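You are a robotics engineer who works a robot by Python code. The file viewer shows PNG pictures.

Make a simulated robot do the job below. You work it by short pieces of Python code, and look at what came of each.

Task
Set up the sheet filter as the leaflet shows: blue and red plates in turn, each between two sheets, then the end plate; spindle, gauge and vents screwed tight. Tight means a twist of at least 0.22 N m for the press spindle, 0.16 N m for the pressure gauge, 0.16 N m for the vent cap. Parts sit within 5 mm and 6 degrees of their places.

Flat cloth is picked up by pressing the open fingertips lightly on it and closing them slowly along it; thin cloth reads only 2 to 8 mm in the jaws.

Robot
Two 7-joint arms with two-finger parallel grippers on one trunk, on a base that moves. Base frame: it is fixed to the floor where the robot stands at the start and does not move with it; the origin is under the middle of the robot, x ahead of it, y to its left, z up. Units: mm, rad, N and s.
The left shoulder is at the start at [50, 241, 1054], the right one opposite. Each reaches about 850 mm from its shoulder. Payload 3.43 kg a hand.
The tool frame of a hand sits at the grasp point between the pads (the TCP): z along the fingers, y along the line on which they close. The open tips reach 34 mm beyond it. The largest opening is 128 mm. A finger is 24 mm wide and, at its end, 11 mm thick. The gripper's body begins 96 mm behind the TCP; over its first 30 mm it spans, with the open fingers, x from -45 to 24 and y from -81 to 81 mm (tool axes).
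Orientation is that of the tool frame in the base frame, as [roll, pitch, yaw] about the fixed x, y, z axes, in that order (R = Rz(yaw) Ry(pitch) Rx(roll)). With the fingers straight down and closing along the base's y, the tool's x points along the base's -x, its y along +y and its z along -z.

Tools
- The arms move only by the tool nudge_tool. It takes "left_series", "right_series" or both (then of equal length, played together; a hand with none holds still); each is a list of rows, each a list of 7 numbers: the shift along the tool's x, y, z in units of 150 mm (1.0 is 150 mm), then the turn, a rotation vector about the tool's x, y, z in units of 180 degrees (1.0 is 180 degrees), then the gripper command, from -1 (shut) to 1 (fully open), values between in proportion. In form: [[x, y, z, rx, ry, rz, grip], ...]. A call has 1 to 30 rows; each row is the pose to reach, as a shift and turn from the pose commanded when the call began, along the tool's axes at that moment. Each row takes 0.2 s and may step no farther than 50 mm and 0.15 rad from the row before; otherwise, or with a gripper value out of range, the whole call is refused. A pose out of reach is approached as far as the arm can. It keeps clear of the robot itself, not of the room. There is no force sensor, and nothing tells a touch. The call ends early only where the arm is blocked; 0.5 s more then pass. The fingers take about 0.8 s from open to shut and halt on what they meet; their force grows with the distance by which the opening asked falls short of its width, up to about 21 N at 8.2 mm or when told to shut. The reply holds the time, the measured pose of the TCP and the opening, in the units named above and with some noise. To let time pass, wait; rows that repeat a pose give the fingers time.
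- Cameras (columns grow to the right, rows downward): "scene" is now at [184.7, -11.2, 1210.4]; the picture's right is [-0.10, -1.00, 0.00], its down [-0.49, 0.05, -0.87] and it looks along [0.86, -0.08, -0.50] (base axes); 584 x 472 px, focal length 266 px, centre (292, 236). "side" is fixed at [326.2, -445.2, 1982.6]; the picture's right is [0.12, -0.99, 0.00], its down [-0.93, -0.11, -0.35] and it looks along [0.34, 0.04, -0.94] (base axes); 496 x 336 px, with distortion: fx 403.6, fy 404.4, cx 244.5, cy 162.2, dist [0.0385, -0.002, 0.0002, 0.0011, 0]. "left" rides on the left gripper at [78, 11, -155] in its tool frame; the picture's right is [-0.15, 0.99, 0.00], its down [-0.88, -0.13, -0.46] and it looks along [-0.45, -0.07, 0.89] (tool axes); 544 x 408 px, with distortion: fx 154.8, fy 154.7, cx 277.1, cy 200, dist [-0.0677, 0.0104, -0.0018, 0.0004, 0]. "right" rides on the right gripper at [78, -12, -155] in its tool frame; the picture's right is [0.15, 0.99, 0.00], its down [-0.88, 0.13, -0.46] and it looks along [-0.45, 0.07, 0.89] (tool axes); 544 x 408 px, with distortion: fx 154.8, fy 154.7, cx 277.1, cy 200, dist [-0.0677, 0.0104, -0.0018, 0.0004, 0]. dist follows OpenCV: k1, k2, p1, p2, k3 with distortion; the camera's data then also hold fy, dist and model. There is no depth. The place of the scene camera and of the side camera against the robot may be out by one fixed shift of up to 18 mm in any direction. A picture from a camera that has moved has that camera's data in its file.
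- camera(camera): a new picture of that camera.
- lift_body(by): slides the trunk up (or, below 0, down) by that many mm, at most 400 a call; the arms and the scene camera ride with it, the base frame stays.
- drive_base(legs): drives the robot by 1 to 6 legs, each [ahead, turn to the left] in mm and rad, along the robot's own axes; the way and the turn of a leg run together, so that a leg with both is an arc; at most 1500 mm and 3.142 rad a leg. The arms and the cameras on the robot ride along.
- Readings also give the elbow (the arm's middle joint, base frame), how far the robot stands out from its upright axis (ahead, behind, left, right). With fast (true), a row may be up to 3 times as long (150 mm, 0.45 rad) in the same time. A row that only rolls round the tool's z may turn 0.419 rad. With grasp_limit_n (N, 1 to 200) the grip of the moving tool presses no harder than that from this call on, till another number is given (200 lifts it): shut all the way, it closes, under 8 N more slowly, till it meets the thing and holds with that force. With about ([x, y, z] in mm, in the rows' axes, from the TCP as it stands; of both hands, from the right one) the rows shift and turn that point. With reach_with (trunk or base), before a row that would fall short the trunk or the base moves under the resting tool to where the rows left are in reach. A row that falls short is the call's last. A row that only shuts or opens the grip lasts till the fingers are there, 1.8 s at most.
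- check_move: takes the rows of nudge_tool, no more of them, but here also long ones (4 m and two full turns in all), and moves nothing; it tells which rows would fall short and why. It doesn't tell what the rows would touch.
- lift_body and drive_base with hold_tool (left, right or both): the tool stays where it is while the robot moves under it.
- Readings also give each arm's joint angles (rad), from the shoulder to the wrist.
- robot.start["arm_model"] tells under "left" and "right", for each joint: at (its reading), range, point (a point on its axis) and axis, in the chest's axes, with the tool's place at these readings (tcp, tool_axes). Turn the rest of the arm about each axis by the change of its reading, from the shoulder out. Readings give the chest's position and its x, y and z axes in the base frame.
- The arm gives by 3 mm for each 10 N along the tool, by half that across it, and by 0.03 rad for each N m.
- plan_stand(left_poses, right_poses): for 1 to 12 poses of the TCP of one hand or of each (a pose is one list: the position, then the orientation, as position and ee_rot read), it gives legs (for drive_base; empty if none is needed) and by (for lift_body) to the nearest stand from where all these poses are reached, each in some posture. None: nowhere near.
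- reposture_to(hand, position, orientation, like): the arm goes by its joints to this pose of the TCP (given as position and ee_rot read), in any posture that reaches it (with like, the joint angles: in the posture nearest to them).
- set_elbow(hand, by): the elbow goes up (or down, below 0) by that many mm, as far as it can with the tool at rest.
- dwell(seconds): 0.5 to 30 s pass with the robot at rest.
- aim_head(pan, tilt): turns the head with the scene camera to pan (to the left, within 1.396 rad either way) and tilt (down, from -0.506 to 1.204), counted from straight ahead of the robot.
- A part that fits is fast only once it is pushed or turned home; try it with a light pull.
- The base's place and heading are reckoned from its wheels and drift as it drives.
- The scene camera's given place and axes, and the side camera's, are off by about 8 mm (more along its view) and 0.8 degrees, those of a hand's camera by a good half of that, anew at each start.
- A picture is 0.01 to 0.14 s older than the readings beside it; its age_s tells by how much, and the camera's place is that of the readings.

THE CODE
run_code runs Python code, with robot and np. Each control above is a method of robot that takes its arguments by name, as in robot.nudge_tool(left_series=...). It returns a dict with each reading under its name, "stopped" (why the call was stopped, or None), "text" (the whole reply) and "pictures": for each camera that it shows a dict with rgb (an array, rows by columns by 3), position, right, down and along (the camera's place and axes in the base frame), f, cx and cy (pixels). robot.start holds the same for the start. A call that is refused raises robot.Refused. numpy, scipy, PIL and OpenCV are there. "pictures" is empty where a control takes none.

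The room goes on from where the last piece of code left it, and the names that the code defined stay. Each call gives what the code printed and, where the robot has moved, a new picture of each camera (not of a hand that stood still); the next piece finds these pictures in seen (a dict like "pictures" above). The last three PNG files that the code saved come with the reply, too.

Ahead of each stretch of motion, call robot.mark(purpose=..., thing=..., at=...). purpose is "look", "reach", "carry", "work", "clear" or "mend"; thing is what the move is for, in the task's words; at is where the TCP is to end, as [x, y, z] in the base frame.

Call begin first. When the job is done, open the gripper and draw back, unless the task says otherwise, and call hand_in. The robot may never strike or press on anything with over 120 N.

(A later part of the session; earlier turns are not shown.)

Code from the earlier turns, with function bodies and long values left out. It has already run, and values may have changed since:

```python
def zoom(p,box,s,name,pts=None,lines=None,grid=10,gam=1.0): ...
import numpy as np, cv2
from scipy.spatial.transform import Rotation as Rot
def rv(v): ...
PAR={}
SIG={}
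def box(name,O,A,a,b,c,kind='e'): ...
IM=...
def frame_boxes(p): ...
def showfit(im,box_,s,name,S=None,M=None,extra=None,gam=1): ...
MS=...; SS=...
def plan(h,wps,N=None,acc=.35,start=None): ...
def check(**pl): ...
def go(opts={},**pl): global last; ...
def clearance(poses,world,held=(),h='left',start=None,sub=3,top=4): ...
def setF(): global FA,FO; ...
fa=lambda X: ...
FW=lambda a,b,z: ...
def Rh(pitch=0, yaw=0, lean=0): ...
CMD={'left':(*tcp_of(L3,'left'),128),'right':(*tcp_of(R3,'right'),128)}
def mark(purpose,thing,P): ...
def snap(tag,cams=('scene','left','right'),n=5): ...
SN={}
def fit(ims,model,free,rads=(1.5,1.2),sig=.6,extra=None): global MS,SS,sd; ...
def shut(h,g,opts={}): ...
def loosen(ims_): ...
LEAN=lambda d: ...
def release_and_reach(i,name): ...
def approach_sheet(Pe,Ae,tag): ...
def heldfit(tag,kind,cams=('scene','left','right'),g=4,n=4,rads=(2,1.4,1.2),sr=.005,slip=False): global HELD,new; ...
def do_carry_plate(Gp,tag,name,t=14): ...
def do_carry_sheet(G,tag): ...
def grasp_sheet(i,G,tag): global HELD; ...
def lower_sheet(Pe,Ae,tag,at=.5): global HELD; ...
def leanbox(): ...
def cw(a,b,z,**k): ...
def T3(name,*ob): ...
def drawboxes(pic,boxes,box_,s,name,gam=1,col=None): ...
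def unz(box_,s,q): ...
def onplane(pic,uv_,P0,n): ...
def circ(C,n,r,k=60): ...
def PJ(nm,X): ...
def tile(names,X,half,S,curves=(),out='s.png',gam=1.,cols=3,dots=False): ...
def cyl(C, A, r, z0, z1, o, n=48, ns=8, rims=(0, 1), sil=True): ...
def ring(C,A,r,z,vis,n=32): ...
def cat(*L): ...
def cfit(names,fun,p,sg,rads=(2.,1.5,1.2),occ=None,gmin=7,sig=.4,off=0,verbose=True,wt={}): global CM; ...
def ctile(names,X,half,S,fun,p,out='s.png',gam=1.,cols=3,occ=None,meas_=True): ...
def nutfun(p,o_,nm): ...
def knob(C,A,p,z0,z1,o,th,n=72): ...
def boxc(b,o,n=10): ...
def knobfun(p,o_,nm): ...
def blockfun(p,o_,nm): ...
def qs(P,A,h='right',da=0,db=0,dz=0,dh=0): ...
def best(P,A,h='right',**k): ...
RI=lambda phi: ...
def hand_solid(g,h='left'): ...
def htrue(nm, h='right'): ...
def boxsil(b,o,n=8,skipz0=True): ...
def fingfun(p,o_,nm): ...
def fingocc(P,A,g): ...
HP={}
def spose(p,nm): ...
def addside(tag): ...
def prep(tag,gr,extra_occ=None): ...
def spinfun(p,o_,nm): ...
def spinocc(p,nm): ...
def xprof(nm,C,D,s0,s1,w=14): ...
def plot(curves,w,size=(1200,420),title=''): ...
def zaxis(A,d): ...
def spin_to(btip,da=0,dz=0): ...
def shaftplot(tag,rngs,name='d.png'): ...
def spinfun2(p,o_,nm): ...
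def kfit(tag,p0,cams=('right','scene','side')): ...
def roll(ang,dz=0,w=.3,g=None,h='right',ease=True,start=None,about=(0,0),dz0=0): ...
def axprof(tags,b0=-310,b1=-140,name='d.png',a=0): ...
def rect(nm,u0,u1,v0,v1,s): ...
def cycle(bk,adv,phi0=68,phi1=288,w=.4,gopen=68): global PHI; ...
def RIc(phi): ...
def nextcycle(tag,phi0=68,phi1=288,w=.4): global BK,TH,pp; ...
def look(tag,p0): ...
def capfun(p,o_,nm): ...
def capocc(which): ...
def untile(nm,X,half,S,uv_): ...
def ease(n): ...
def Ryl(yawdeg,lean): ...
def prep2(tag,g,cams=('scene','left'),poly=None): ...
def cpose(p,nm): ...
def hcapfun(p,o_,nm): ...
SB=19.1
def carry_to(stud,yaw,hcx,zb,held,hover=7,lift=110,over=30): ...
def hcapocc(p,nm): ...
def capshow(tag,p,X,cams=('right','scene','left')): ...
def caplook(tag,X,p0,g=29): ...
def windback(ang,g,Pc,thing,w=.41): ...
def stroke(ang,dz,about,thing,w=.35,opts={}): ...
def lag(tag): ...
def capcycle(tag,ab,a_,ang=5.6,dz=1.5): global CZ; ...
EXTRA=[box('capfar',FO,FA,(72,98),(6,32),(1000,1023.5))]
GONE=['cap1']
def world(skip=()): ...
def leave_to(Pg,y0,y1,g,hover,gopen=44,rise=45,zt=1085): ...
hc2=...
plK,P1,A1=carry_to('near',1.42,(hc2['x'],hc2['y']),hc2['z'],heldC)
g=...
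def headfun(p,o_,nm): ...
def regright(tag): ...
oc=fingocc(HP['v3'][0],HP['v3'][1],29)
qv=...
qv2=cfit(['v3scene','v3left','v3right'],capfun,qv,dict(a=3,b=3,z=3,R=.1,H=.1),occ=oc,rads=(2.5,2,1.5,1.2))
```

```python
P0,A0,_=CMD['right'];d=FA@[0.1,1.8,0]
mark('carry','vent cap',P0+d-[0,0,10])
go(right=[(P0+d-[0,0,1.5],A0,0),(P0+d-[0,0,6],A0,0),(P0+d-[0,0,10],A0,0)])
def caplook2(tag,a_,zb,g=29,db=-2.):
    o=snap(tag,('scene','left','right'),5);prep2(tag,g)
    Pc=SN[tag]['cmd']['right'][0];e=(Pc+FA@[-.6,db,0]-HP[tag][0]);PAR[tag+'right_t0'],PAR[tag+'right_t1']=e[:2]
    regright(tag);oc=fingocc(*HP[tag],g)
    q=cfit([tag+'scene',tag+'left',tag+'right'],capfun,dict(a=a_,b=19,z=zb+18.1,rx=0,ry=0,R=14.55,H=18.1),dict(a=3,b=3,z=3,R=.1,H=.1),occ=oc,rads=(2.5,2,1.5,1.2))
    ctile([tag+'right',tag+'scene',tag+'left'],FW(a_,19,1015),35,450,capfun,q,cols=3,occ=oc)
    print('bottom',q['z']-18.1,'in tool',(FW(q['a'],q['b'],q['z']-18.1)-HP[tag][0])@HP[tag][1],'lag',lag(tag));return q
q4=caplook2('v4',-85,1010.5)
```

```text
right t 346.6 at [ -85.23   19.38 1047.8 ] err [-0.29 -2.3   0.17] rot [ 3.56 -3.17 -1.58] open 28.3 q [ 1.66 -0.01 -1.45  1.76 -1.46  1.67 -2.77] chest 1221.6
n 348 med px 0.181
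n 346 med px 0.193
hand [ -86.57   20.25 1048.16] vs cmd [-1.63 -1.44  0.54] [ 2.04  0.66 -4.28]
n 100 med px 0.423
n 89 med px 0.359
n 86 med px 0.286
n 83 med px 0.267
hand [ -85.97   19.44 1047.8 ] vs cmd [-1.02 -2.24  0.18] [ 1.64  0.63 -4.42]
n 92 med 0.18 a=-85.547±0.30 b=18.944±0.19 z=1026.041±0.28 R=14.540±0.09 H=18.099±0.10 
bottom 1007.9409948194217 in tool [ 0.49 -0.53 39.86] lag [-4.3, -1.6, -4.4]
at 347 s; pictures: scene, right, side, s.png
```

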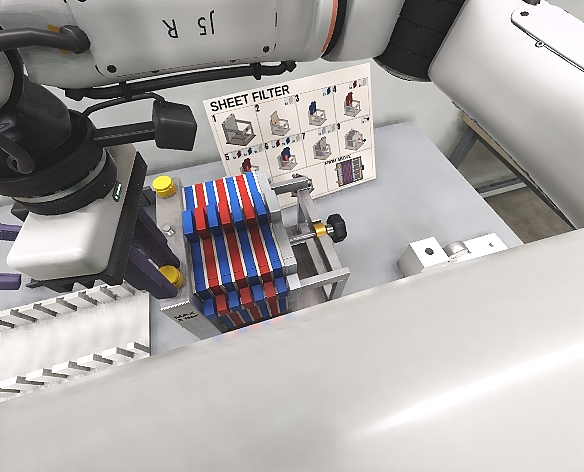

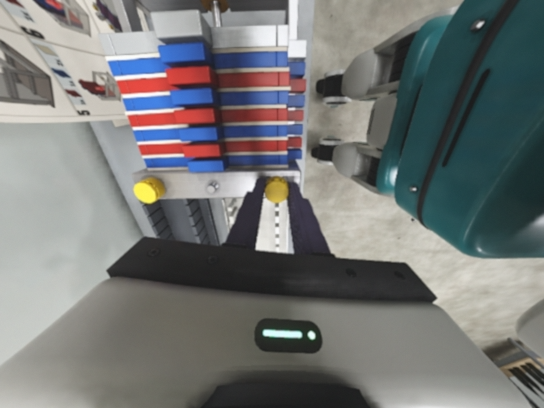

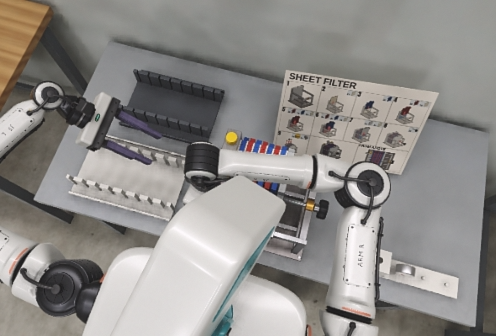

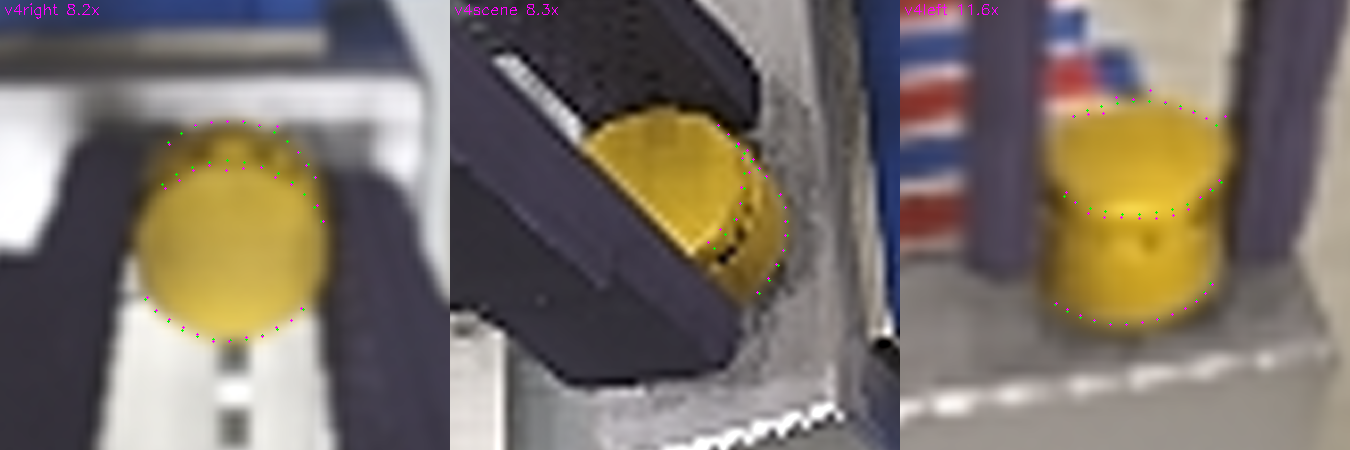

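```python
P0,A0,_=CMD['right'];P1=P0+FA@[.4,0,-3.2]
mark('carry','vent cap',P1)
go(right=[(P1,A0,0)])
q5=caplook2('v5',-85,1006.5)
```

```text
right t 347.1 at [ -85.13   19.4  1047.8 ] err [-0.59 -2.29  3.37] rot [ 3.56 -3.17 -1.58] open 28.3 q [ 1.66 -0.01 -1.45  1.76 -1.46  1.67 -2.78] chest 1221.1
n 349 med px 0.179
n 345 med px 0.186
hand [ -86.54   20.28 1048.22] vs cmd [-1.99 -1.41  3.79] [ 2.77  1.   -3.94]
n 97 med px 0.402
n 90 med px 0.37
n 87 med px 0.315
n 84 med px 0.274
hand [ -85.81   19.37 1047.92] vs cmd [-1.27 -2.32  3.5 ] [ 2.35  0.75 -4.04]
n 94 med 0.16 a=-85.376±0.29 b=18.901±0.19 z=1025.851±0.27 R=14.544±0.09 H=18.099±0.10 
bottom 1007.7506039024046 in tool [ 0.48 -0.55 40.17] lag [-3.9, -1.6, -4.0]
at 347 s; pictures: scene, side, s.png
```

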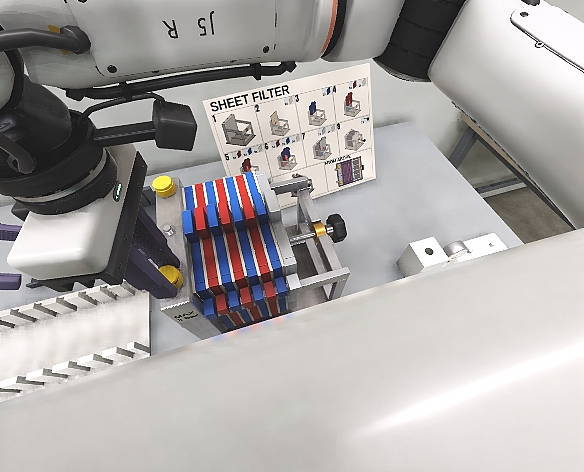

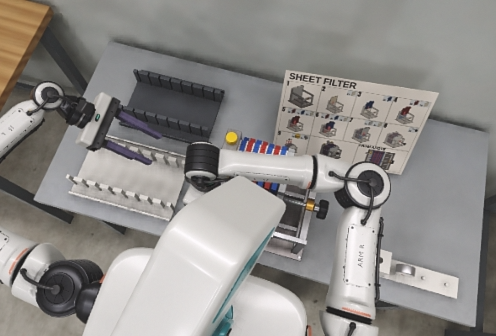

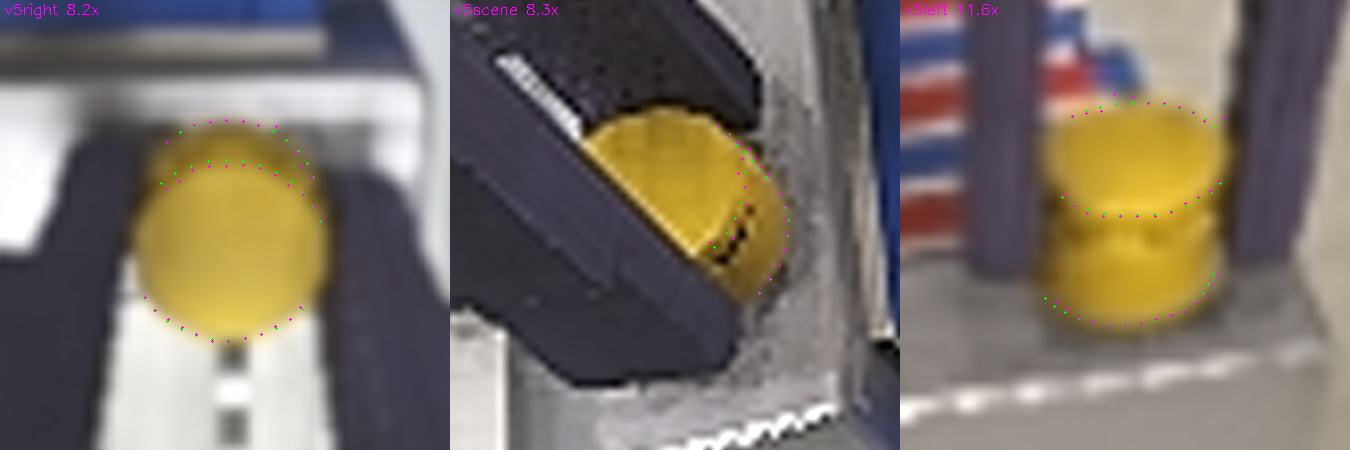

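```python
pl=roll(5.6,0,w=.35)
mark('work','vent cap',pl[-1][0]);go(right=pl)
q6=caplook2('v6',-85,1006)
```

```text
right t 350.8 at [ -85.67   19.61 1047.9 ] err [-1.13 -2.07  3.47] rot [ 4.01  3.05 -0.76] open 28.3 q [ 2.03 -0.02 -1.77  1.76 -1.14  1.29  2.71] chest 1222.5
n 315 med px 0.185
n 314 med px 0.171
hand [ -86.68   19.27 1046.62] vs cmd [-2.14 -2.42  2.19] [-0.2   4.6  -0.98]
n 166 med px 0.561
n 157 med px 0.545
n 153 med px 0.521
n 142 med px 0.506
hand [ -86.33   19.24 1047.49] vs cmd [-1.79 -2.45  3.06] [2.85 4.43 0.07]
n 59 med 0.17 a=-85.594±0.36 b=19.324±0.29 z=1024.831±0.44 R=14.527±0.09 H=18.099±0.10 
bottom 1006.7307331971566 in tool [ 0.49 -0.78 40.75] lag [-1.0, -0.8, 0.1]
at 351 s; pictures: scene, right, side, s.png
```

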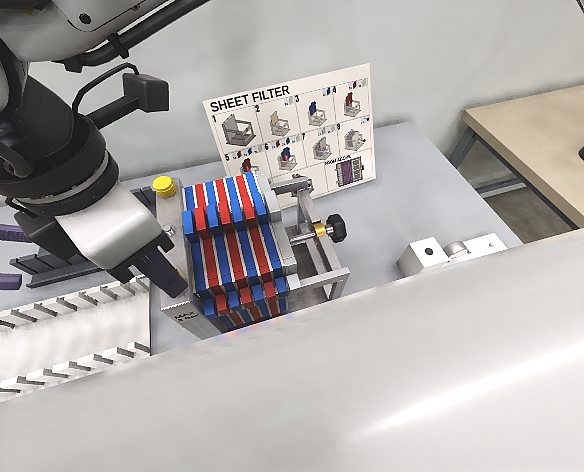

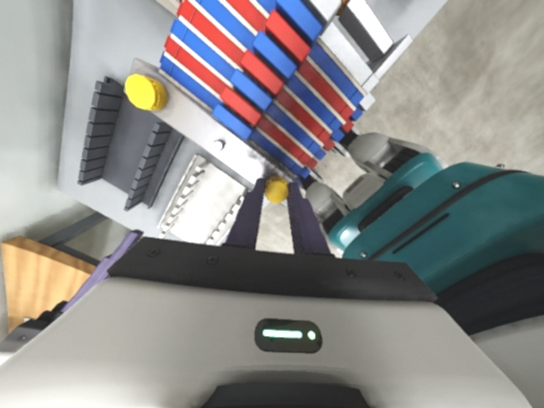

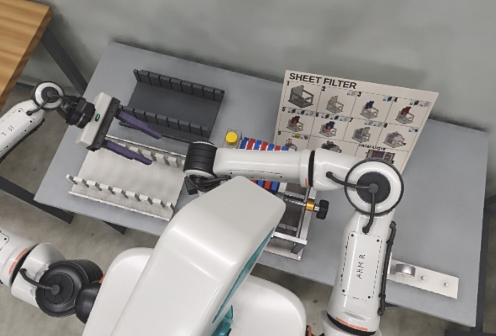

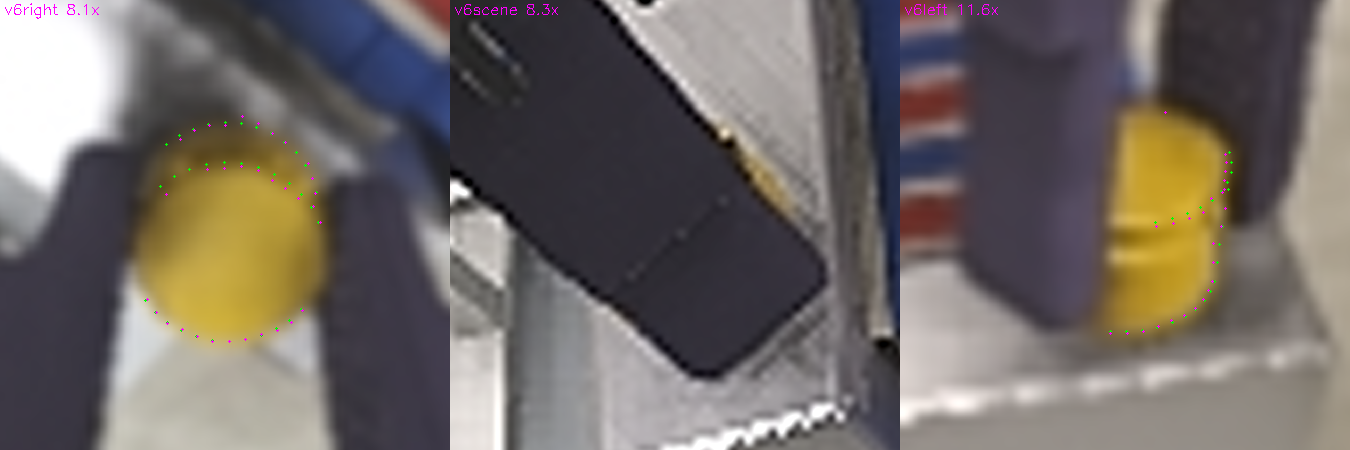

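```python
CZ=1006.55
def capcycle2(tag,ab,a_,ang=5.6,dz=1.4,tz=36.4):
    global CZ
    P0,A0,_=CMD['right'];Pc=FW(ab[0],ab[1],CZ+tz);pl=[(P0,A0,42)];rr=roll(-ang,0,w=.41,start=pl[-1],ease=False)
    pl+=[(P0+(Pc-P0)*(i+1)/len(rr),A,g) for i,(P,A,_) in enumerate(rr)];pl.append((pl[-1][0],pl[-1][1],0))
    pl+=roll(ang,dz,w=.41,start=pl[-1],ease=False)
    mark('work','vent cap',pl[-1][0]);go(right=pl)
    q=caplook2(tag,a_,CZ-.8);z=q['z']-18.1;print(tag,'sank',round(CZ-z,2));d=CZ-z;CZ=z;return d
for tag in('v7','v8'):
    d=capcycle2(tag,(-84.2,21.3),-85)
tile(['v5left','v6left','v7left','v8left'],FW(-85,19,1015),25,500,[circ(FW(-85.3,19.1,z),[0,0,1],14.55,36) for z in(1005.1,1023.2)],cols=2,out='r.png',dots=True)
```

```text
right t 357.7 at [ -85.25   19.48 1043.2 ] err [-1.05 -1.82  1.65] rot [-1.08 -5.99 10.25] open 28.8 q [ 2.01 -0.02 -1.77  1.77 -1.17  1.31  2.72] chest 1222.2
n 317 med px 0.18
n 309 med px 0.183
hand [ -86.31   16.7  1041.69] vs cmd [-2.11 -4.6   0.14] [-4.28 -3.03 10.99]
n 156 med px 0.578
n 158 med px 0.49
n 154 med px 0.482
n 145 med px 0.502
hand [ -85.89   17.8  1043.92] vs cmd [-1.69 -3.5   2.37] [-1.09 -3.08 11.12]
n 59 med 0.14 a=-85.698±0.33 b=19.177±0.28 z=1024.510±0.43 R=14.523±0.09 H=18.097±0.10 
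bottom 1006.4098057380899 in tool [-1.17 -0.8  37.51] lag [11.0, 10.2, 11.1]
v7 sank 0.14
right t 364.7 at [ -84.1    18.05 1040.5 ] err [ 0.1  -3.25 -0.91] rot [-5.98 -1.67  0.24] open 29.0 q [ 2.   -0.02 -1.76  1.76 -1.18  1.32  2.73] chest 1220.0
n 320 med px 0.196
n 306 med px 0.194
hand [ -85.09   17.82 1040.04] vs cmd [-0.89 -3.48 -1.37] [-7.53 -2.04 -1.02]
n 157 med px 0.554
n 153 med px 0.47
n 147 med px 0.433
n 135 med px 0.411
hand [ -85.17   17.22 1040.53] vs cmd [-0.97 -4.08 -0.88] [-4.76 -2.01  0.11]
n 60 med 0.12 a=-85.843±0.32 b=19.106±0.29 z=1024.210±0.42 R=14.529±0.09 H=18.101±0.10 
bottom 1006.1104414145151 in tool [-2.14 -0.4  34.41] lag [-1.0, 0.2, 0.1]
v8 sank 0.3
at 365 s; pictures: scene, right, side, s.png, r.png
```

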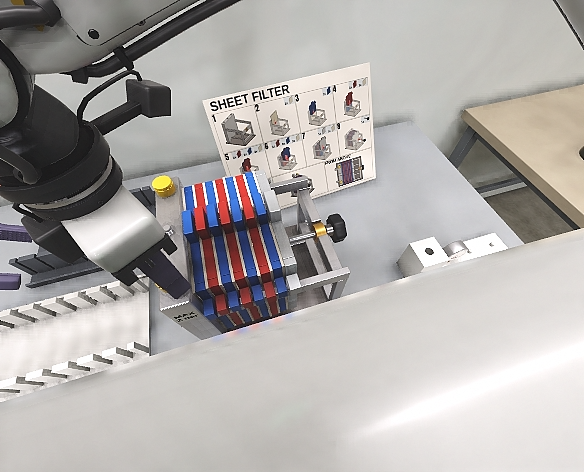

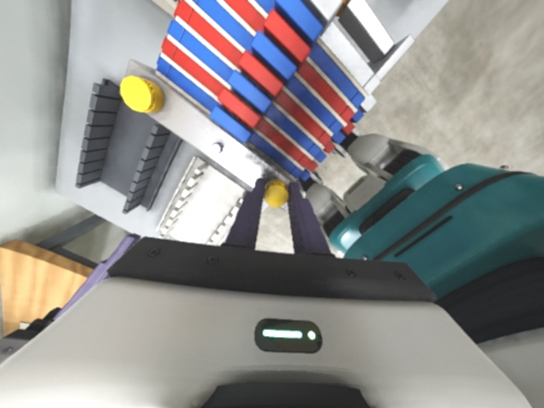

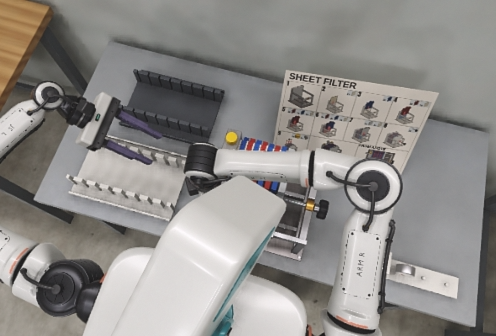

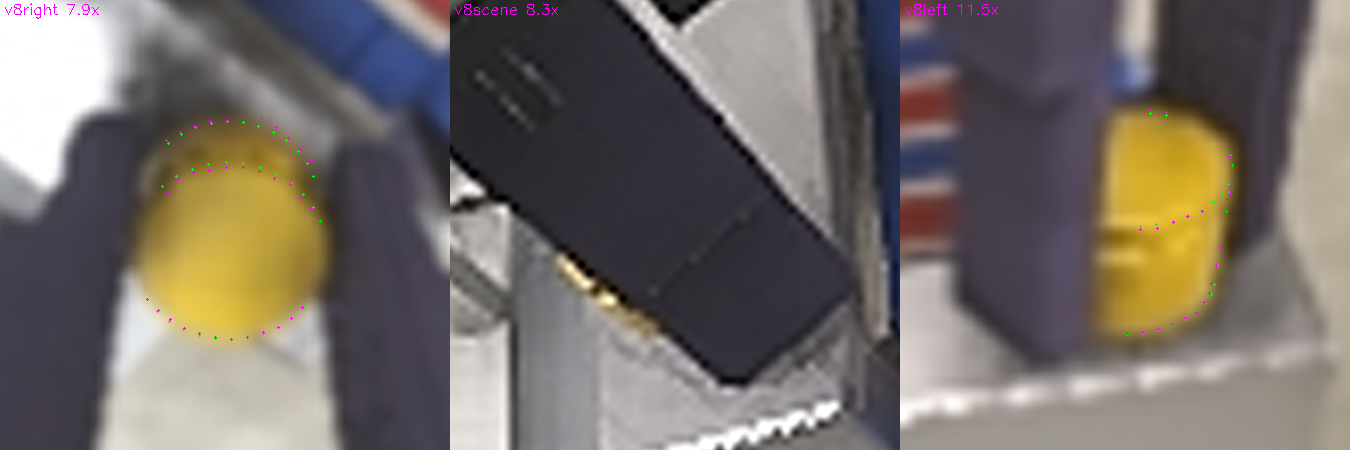

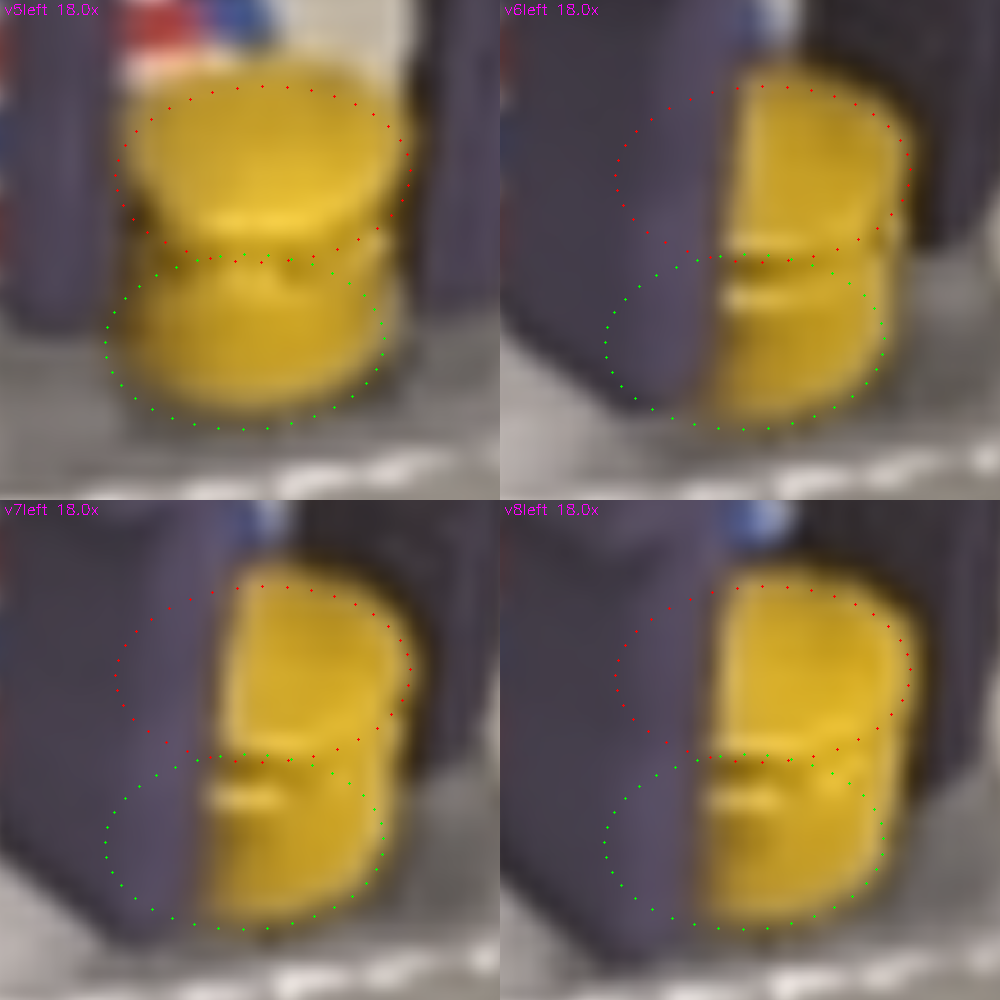

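```python
def gframe(p):
    A=FA@rv([0,0,p['th']])@rv([p['rx'],p['ry'],0]);return FW(p['a'],p['b'],p['z']),A
AGZ=np.array([[0,1,0],[0,0,1],[1,0,0.]]).T
def gaugefun(p,o_,nm):
    C,A=gframe(p);return cyl(C,A@AGZ,p['R'],-p['T']/2,p['T']/2,o_,n=60,ns=6)
gn=['u1right','u2right','v1right','v2right','r0right','r4right','r5scene','u8scene','r1side']
pg=dict(a=-80.5,b=-531,z=788,th=0,rx=0,ry=0,R=26,T=21)
def gocc(p,nm):
    B=[box('k',FO,FA,(-110,-49),(-481,-420),(743,833),kind='o')]
    if nm=='r4right': B+=fingocc(*HP['r4'],55)
    return B
CM={}
ctile(gn,FW(-80,-531,780),48,420,gaugefun,pg,occ=gocc,gam=1.2)
pg=cfit(gn,gaugefun,pg,dict(a=3,b=3,z=3,th=.1,ry=.05,R=3,T=3),occ=gocc,off=.4,rads=(3,2.5,2,1.5))
ctile(gn,FW(-80,-531,780),48,420,gaugefun,pg,occ=gocc,gam=1.2,out='r.png')
```

```text
n 648 med 0.32 a=-79.656±0.19 b=-535.440±0.18 z=790.168±0.60 th=0.006±0.00 ry=-0.021±0.00 R=25.428±0.14 T=22.197±0.15 {'u1right': (np.float64(0.3), np.float64(-0.2)), 'u2right': (np.float64(0.3), np.float64(-0.1)), 'v1right': (np.float64(0.0), np.float64(-0.1)), 'v2right': (np.float64(-0.4), np.float64(0.6)), 'r0right': (np.float64(-0.1), np.float64(0.7)), 'r4right': (np.float64(-0.1), np.float64(-0.1)), 'r5scene': (np.float64(0.2), np.float64(0.2)), 'u8scene': (np.float64(0.1), np.float64(0.1)), 'r1side': (np.float64(0.2), np.float64(-0.0))}
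at 365 s; pictures: s.png, r.png
```

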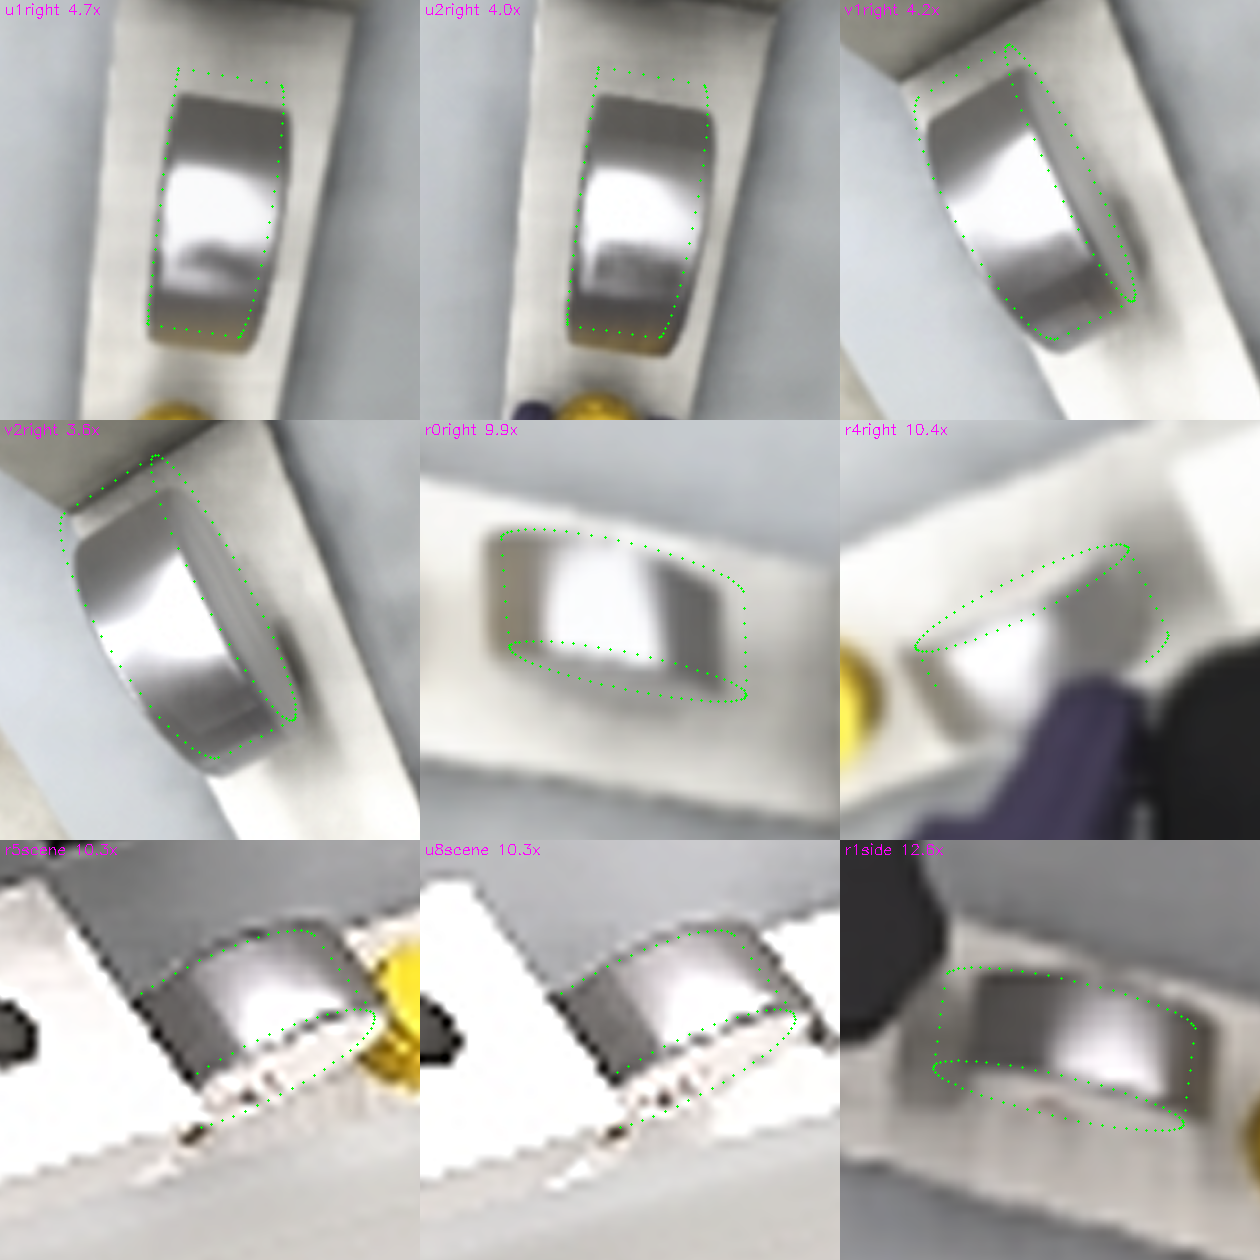

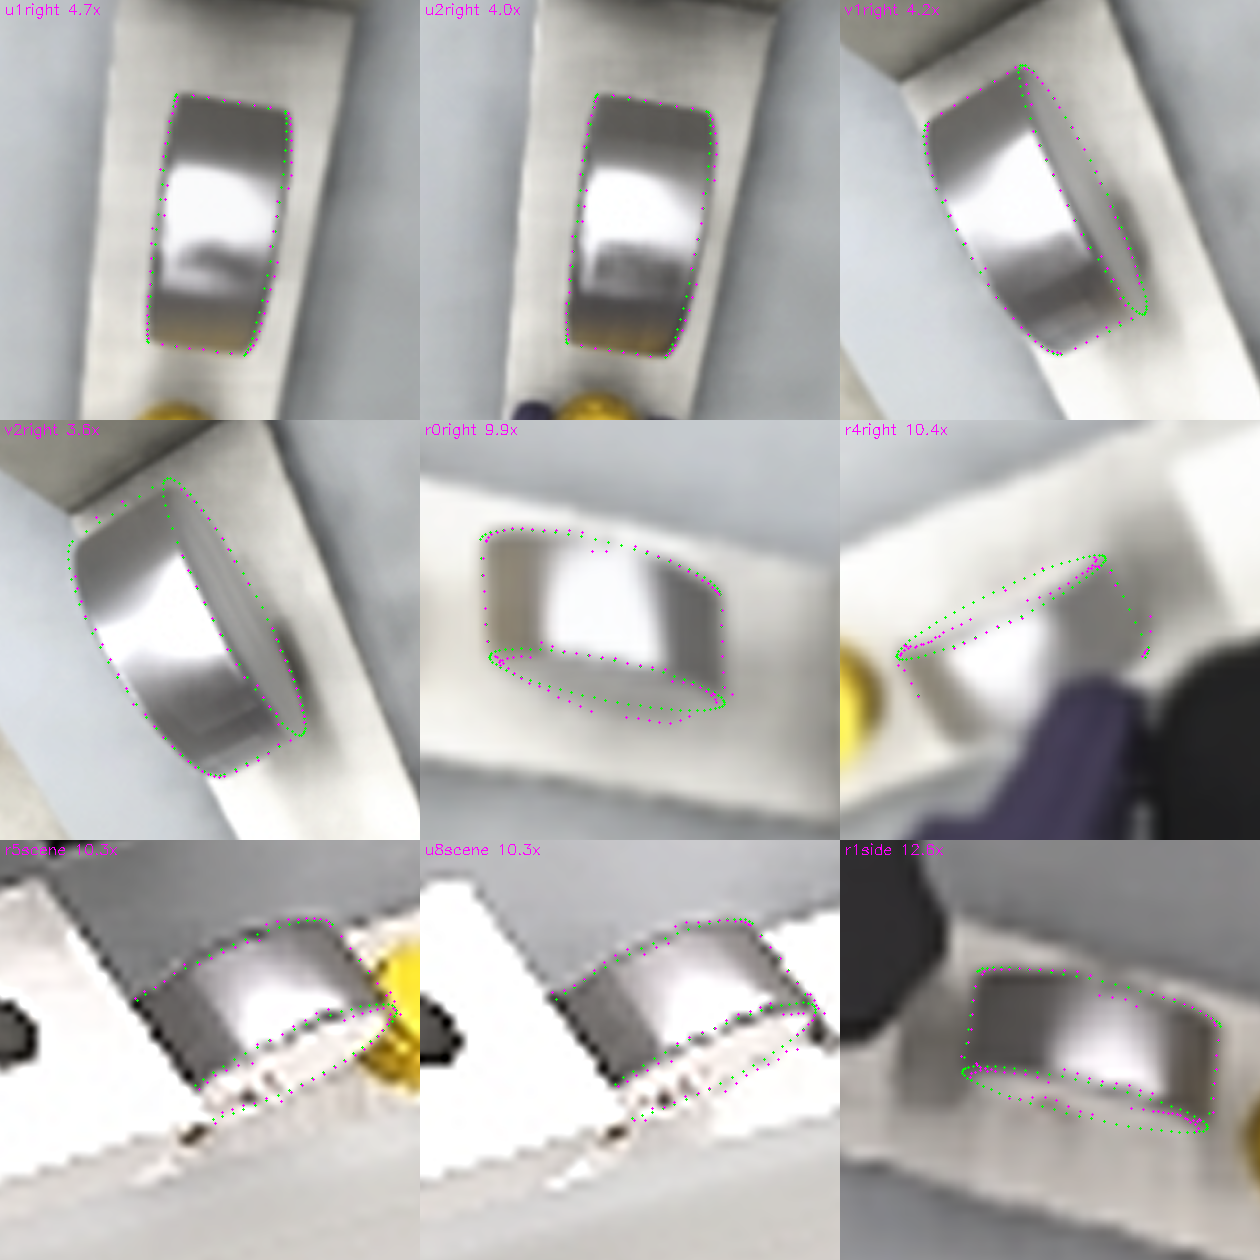

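```python
EXTRA.append(box('capnear',FO,FA,(-98,-72),(6,32),(1000,1024)))
GONE.append('gauge');GB=[box('gaugeh',FO,FA,(-91,-68.5),(-561,-510),(750,816))]
PGa=FW(pg['a'],pg['b'],pg['z']+24);YG=-1.5*np.pi
p1,pl=leave_to(PGa+FA@[-1.2,2.5,0],1.42-5.6,YG,42,48)
c=clearance(pl,world()+GB,h='right',top=5,start=p1[0]);print(len(pl),c)
t_=check(right=pl[1::2]+[pl[-1]]);print(t_);assert 'every row' in t_
print(best(PGa,Rh(0,YG,0)))
mark('clear','vent cap',p1[0][0]);go(right=p1)
mark('reach','pressure gauge',PGa);go(right=pl)
o=snap('w1',('scene','left','right','side'),5)
prep2('w1',42)
Pt,At=HP['w1'];oc=fingocc(Pt,At,42)
g0={k:pg[k] for k in 'a b z th rx ry R T'.split()};g0['ry']=0
g1=cfit(['w1right'],gaugefun,g0,dict(a=3,b=3,th=.05),occ=oc,rads=(3,2,1.5,1.2))
ctile(['w1right','w1scene'],FW(-80,-535,795),55,600,gaugefun,g1,cols=2,occ=oc)
Pf=Pt+At@[.7,-.4,0];print((gframe(g1)[0]-Pf)@FA)
for a_ in(85,-85):
    qf=cfit(['w1scene','w1left'],capfun,dict(a=a_,b=19,z=1023.5,rx=0,ry=0,R=14.55,H=18.1),dict(a=3,b=3,z=2,R=.1,H=.1))
ctile(['w1scene','w1left'],FW(-85,19,1012),35,500,capfun,qf,cols=2,out='r.png')
```

```text
19 [(('tip', 'capnear'), 2.4, 0), (('tip', 'head'), 9.9, 0), (('tip', 'stud'), 11.4, 0), (('tip', 'gaugeh'), 14.9, 18), (('finger', 'capnear'), 23.1, 0)]
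every row is in reach
m 0.66 sw 88 q [-0.36  1.25  0.04  1.85 -1.96  1.34  1.84] ...........#######################...............
right t 365.5 at [ -83.86   20.93 1041.6 ] err [ 0.34 -0.37  0.19] rot [-1.42 -1.53  1.24] open 44.1 q [ 2.   -0.02 -1.76  1.76 -1.17  1.31  2.73] chest 1220.1
right t 369.6 at [ -81.75 -535.39  864.1 ] err [-0.89 -2.45  1.93] rot [-3.   -1.59  0.63] open 42.1 q [ 1.83  1.64 -2.22  1.94 -1.74  1.21  1.91] chest 1220.3
n 449 med px 0.203
n 433 med px 0.197
hand [ -80.85 -535.    862.58] vs cmd [ 0.01 -2.06  0.42] [-2.91  0.79  0.58]
n 58 med 0.45 a=-80.513±0.26 b=-535.285±0.60 th=-0.004±0.02 
[ -0.07   0.42 -72.42]
n 126 med 0.2 a=84.759±0.30 b=19.120±0.23 z=1023.343±0.27 R=14.573±0.09 H=18.117±0.10 
n 126 med 0.2 a=-85.055±0.19 b=19.220±0.18 z=1024.552±0.23 R=14.578±0.08 H=18.123±0.10
at 370 s; pictures: scene, right, side, s.png, r.png
```

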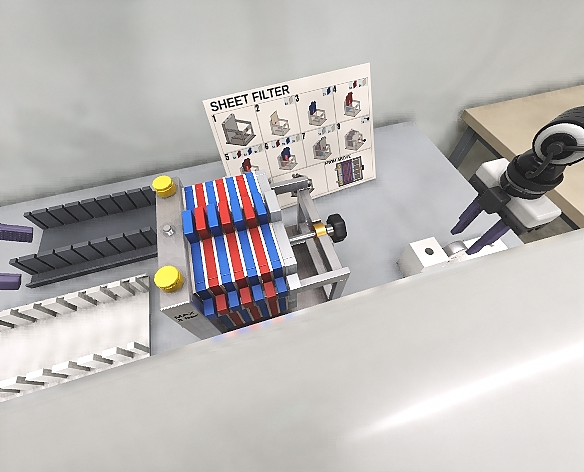

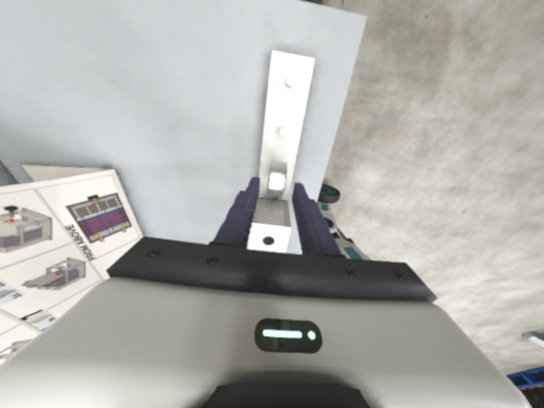

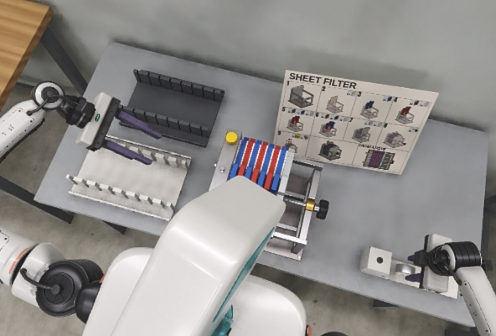

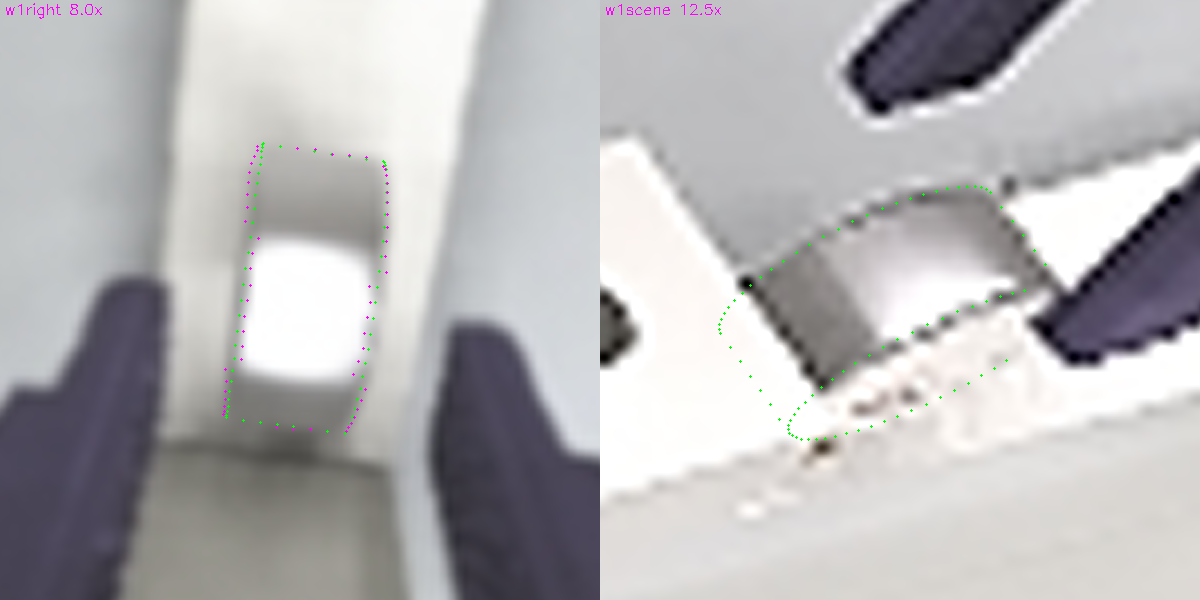

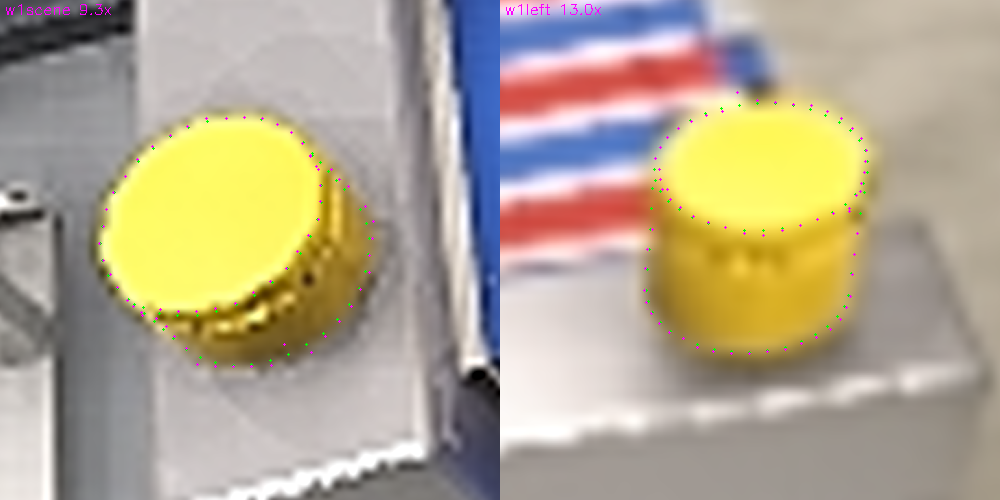

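```python
o=snap('w2',('scene','left','right'),12);prep2('w2',42)
for nm in('w2scene','w2left','w1scene','w1left','v1scene','v1left'):
    for a_ in(85,-85):
        if nm[0]=='v' and a_<0: continue
        print(nm,a_,end=' ');cfit([nm],capfun,dict(a=a_,b=19.15,z=1024,rx=0,ry=0,R=14.57,H=18.1),dict(z=2,R=.3,H=.5,**({'a':1} if 'left' in nm else {})))
for nm in('r1scene','r1left','w2scene','w2left'):
    for a_ in(85,0,-85):
        if nm[0]=='w' and a_: continue
        print(nm,'stud',a_,end=' ');cfit([nm],capfun,dict(a=a_,b=19.15,z=1012.5,rx=0,ry=0,R=5.6,H=12.4),dict(z=2,R=.5),rads=(1.5,1.2,1.))
zoom(o['left'],(205,85,345,135),9,'s.png',grid=0)
zoom(o['scene'],(140,165,200,305),7,'r.png',grid=0)
tile(['r1left','w2left','C0','C1','r1scene','c5left'],FW(0,19.15,1006),16,400,[],out='d.png',gam=1.2)
```

```text
n 443 med px 0.206
n 428 med px 0.199
hand [ -80.85 -535.    862.58] vs cmd [ 0.01 -2.06  0.42] [-2.91  0.79  0.58]
w2scene 85 n 63 med 0.11 z=1023.377±0.31 R=14.555±0.17 H=18.335±0.41 
w2scene -85 n 62 med 0.19 z=1024.659±0.37 R=14.589±0.14 H=18.364±0.45 
w2left 85 n 63 med 0.11 z=1023.318±0.33 R=14.706±0.21 H=18.168±0.41 a=84.584±0.33 
w2left -85 n 63 med 0.1 z=1024.520±0.30 R=14.614±0.20 H=18.247±0.40 a=-85.230±0.29 
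w1scene 85 n 63 med 0.1 z=1023.362±0.31 R=14.553±0.17 H=18.330±0.41 
w1scene -85 n 63 med 0.19 z=1024.650±0.37 R=14.590±0.14 H=18.344±0.45 
w1left 85 n 63 med 0.17 z=1023.291±0.33 R=14.713±0.21 H=18.163±0.41 a=84.563±0.34 
w1left -85 n 63 med 0.11 z=1024.476±0.30 R=14.621±0.20 H=18.260±0.40 a=-85.258±0.29 
v1scene 85 n 62 med 0.11 z=1023.470±0.31 R=14.574±0.17 H=18.364±0.41 
v1left 85 n 63 med 0.14 z=1023.516±0.33 R=14.676±0.21 H=18.199±0.41 a=84.736±0.33 
r1scene stud 85 n 63 med 0.09 z=1013.532±0.34 R=4.820±0.21 
r1scene stud 0 n 64 med 0.19 z=1013.673±0.32 R=4.778±0.17 
r1scene stud -85 n 62 med 0.21 z=1013.500±0.41 R=4.832±0.16 
r1left stud 85 n 53 med 0.17 z=1014.340±0.34 R=5.357±0.30 
r1left stud 0 n 62 med 0.12 z=1014.014±0.32 R=4.912±0.24 
r1left stud -85 n 54 med 0.13 z=1014.925±0.31 R=5.692±0.25 
w2scene stud 0 n 62 med 0.18 z=1013.801±0.33 R=4.818±0.18 
w2left stud 0 n 57 med 0.12 z=1013.858±0.32 R=4.942±0.24
at 370 s; pictures: s.png, r.png, d.png
```

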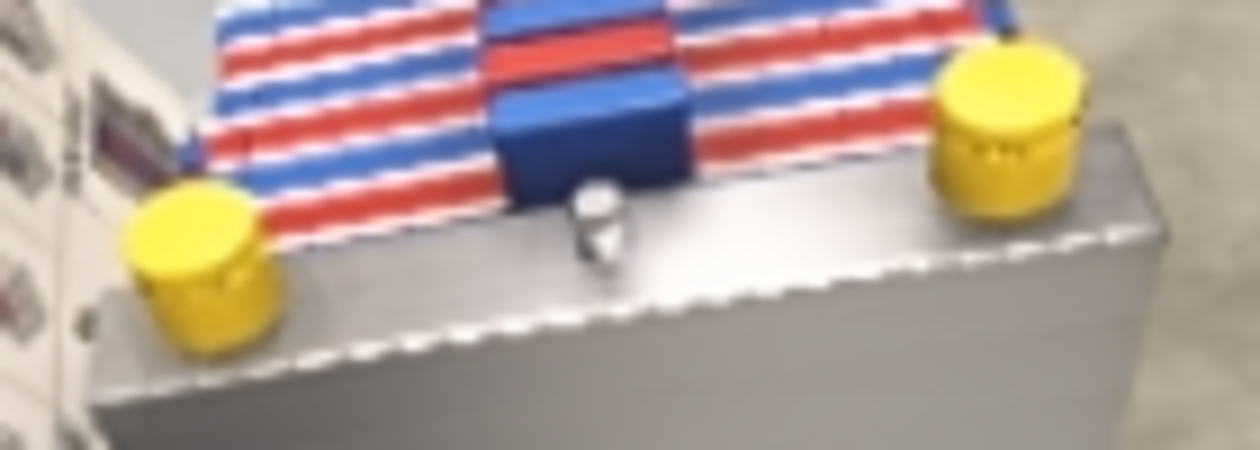

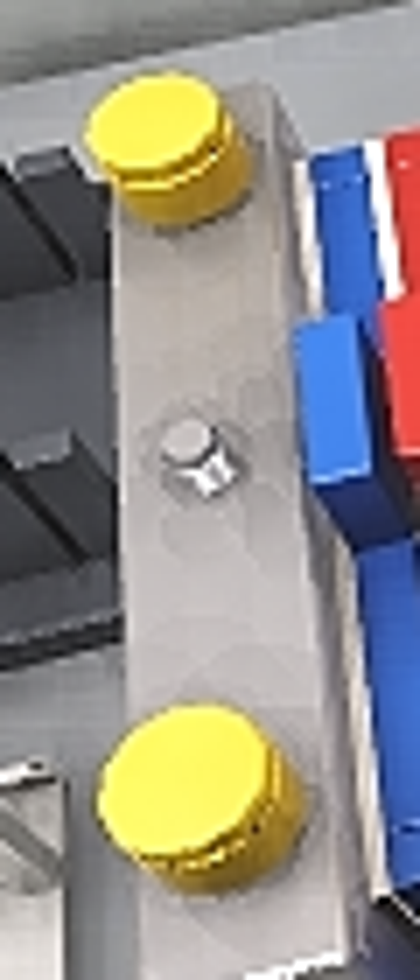

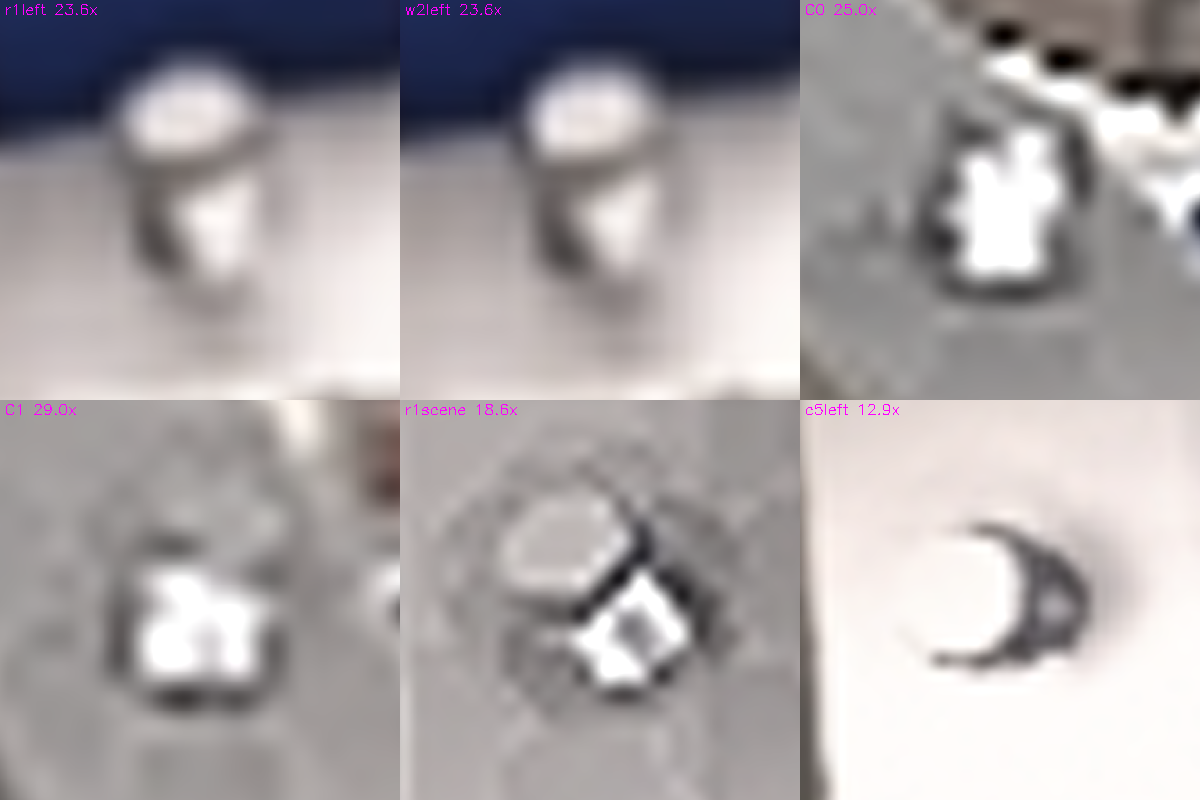

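```python
P1=CMD['right'][0]+FA@[0,0.2,-48.3];A1=rv(FA@[.002,0,0])@CMD['right'][1]
mark('reach','pressure gauge',P1)
go(right=plan('right',[dict(P=P1,A=A1,v=22)]))
shut('right',0)
o=snap('w3',('scene','left','right'),5)
prep2('w3',22)
def hgpose(p,nm):
    P,A=HP[nm[:2]];return P+A@[p['x'],p['y'],p['z']],A@rv([p['rx'],p['ry'],p['rz']])
AGT=np.array([[0,0,1],[1,0,0],[0,1,0.]]).T
def hgfun(p,o_,nm):
    C,A=hgpose(p,nm);d=cyl(C,A@AGT,p['R'],-p['T']/2,p['T']/2,o_,n=60,ns=6)
    if 'rn' not in p: return d
    return cat(d,cyl(C,A,p['rn'],p['hn']-9,p['hn'],o_,n=36,ns=5,rims=(1,)))
def hgocc(p,nm):
    P,A=HP[nm[:2]];C,Ag=hgpose(p,nm)
    return [box('t',P,A,(-13,13),(s_*10.3,s_*33),(-96,35),kind='o') for s_ in(-1,1)]+[box('d',C,Ag@rv([0,t,0]),(-22.5,22.5),(-10,10),(-9,9),kind='o') for t in np.arange(4)*np.pi/4]
hg=cfit(['w3right'],hgfun,dict(x=.7,y=-.4,z=HP['w3'][0][2]-790.2,rx=0,ry=0,rz=0,R=25.4,T=22.2),dict(x=3,y=1,rz=.02),occ=hgocc)
ctile(['w3right','w3scene'],hgpose(hg,'w3')[0],50,600,hgfun,hg,cols=2,occ=hgocc);print(hg)
```

```text
right t 370.8 at [ -80.14 -535.33  815.5 ] err [ 0.72 -2.59  1.63] rot [-6.   -1.59  0.63] open 42.1 q [ 1.71  1.54 -2.29  1.86 -1.75  1.02  1.94] chest 1220.3
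right t 371.8 at [ -80.1 -533.7  815.9] err [ 0.76 -0.96  2.03] rot [-6.   -1.59  0.63] open 23.5 q [ 1.71  1.54 -2.29  1.86 -1.76  1.02  1.95] chest 1220.3
n 445 med px 0.216
n 432 med px 0.206
hand [ -80.73 -534.36  814.99] vs cmd [ 0.13 -1.62  1.13] [-4.4  -1.59 -2.5 ]
n 30 med 0.18 x=0.889±0.66 y=0.029±0.39 rz=0.004±0.02 
{'x': np.float64(0.8887927346649813), 'y': np.float64(0.02855912343843822), 'z': np.float64(24.794226138513636), 'rx': 0, 'ry': 0, 'rz': np.float64(0.003917573259328607), 'R': 25.4, 'T': 22.2}
at 372 s; pictures: scene, right, side, s.png
```

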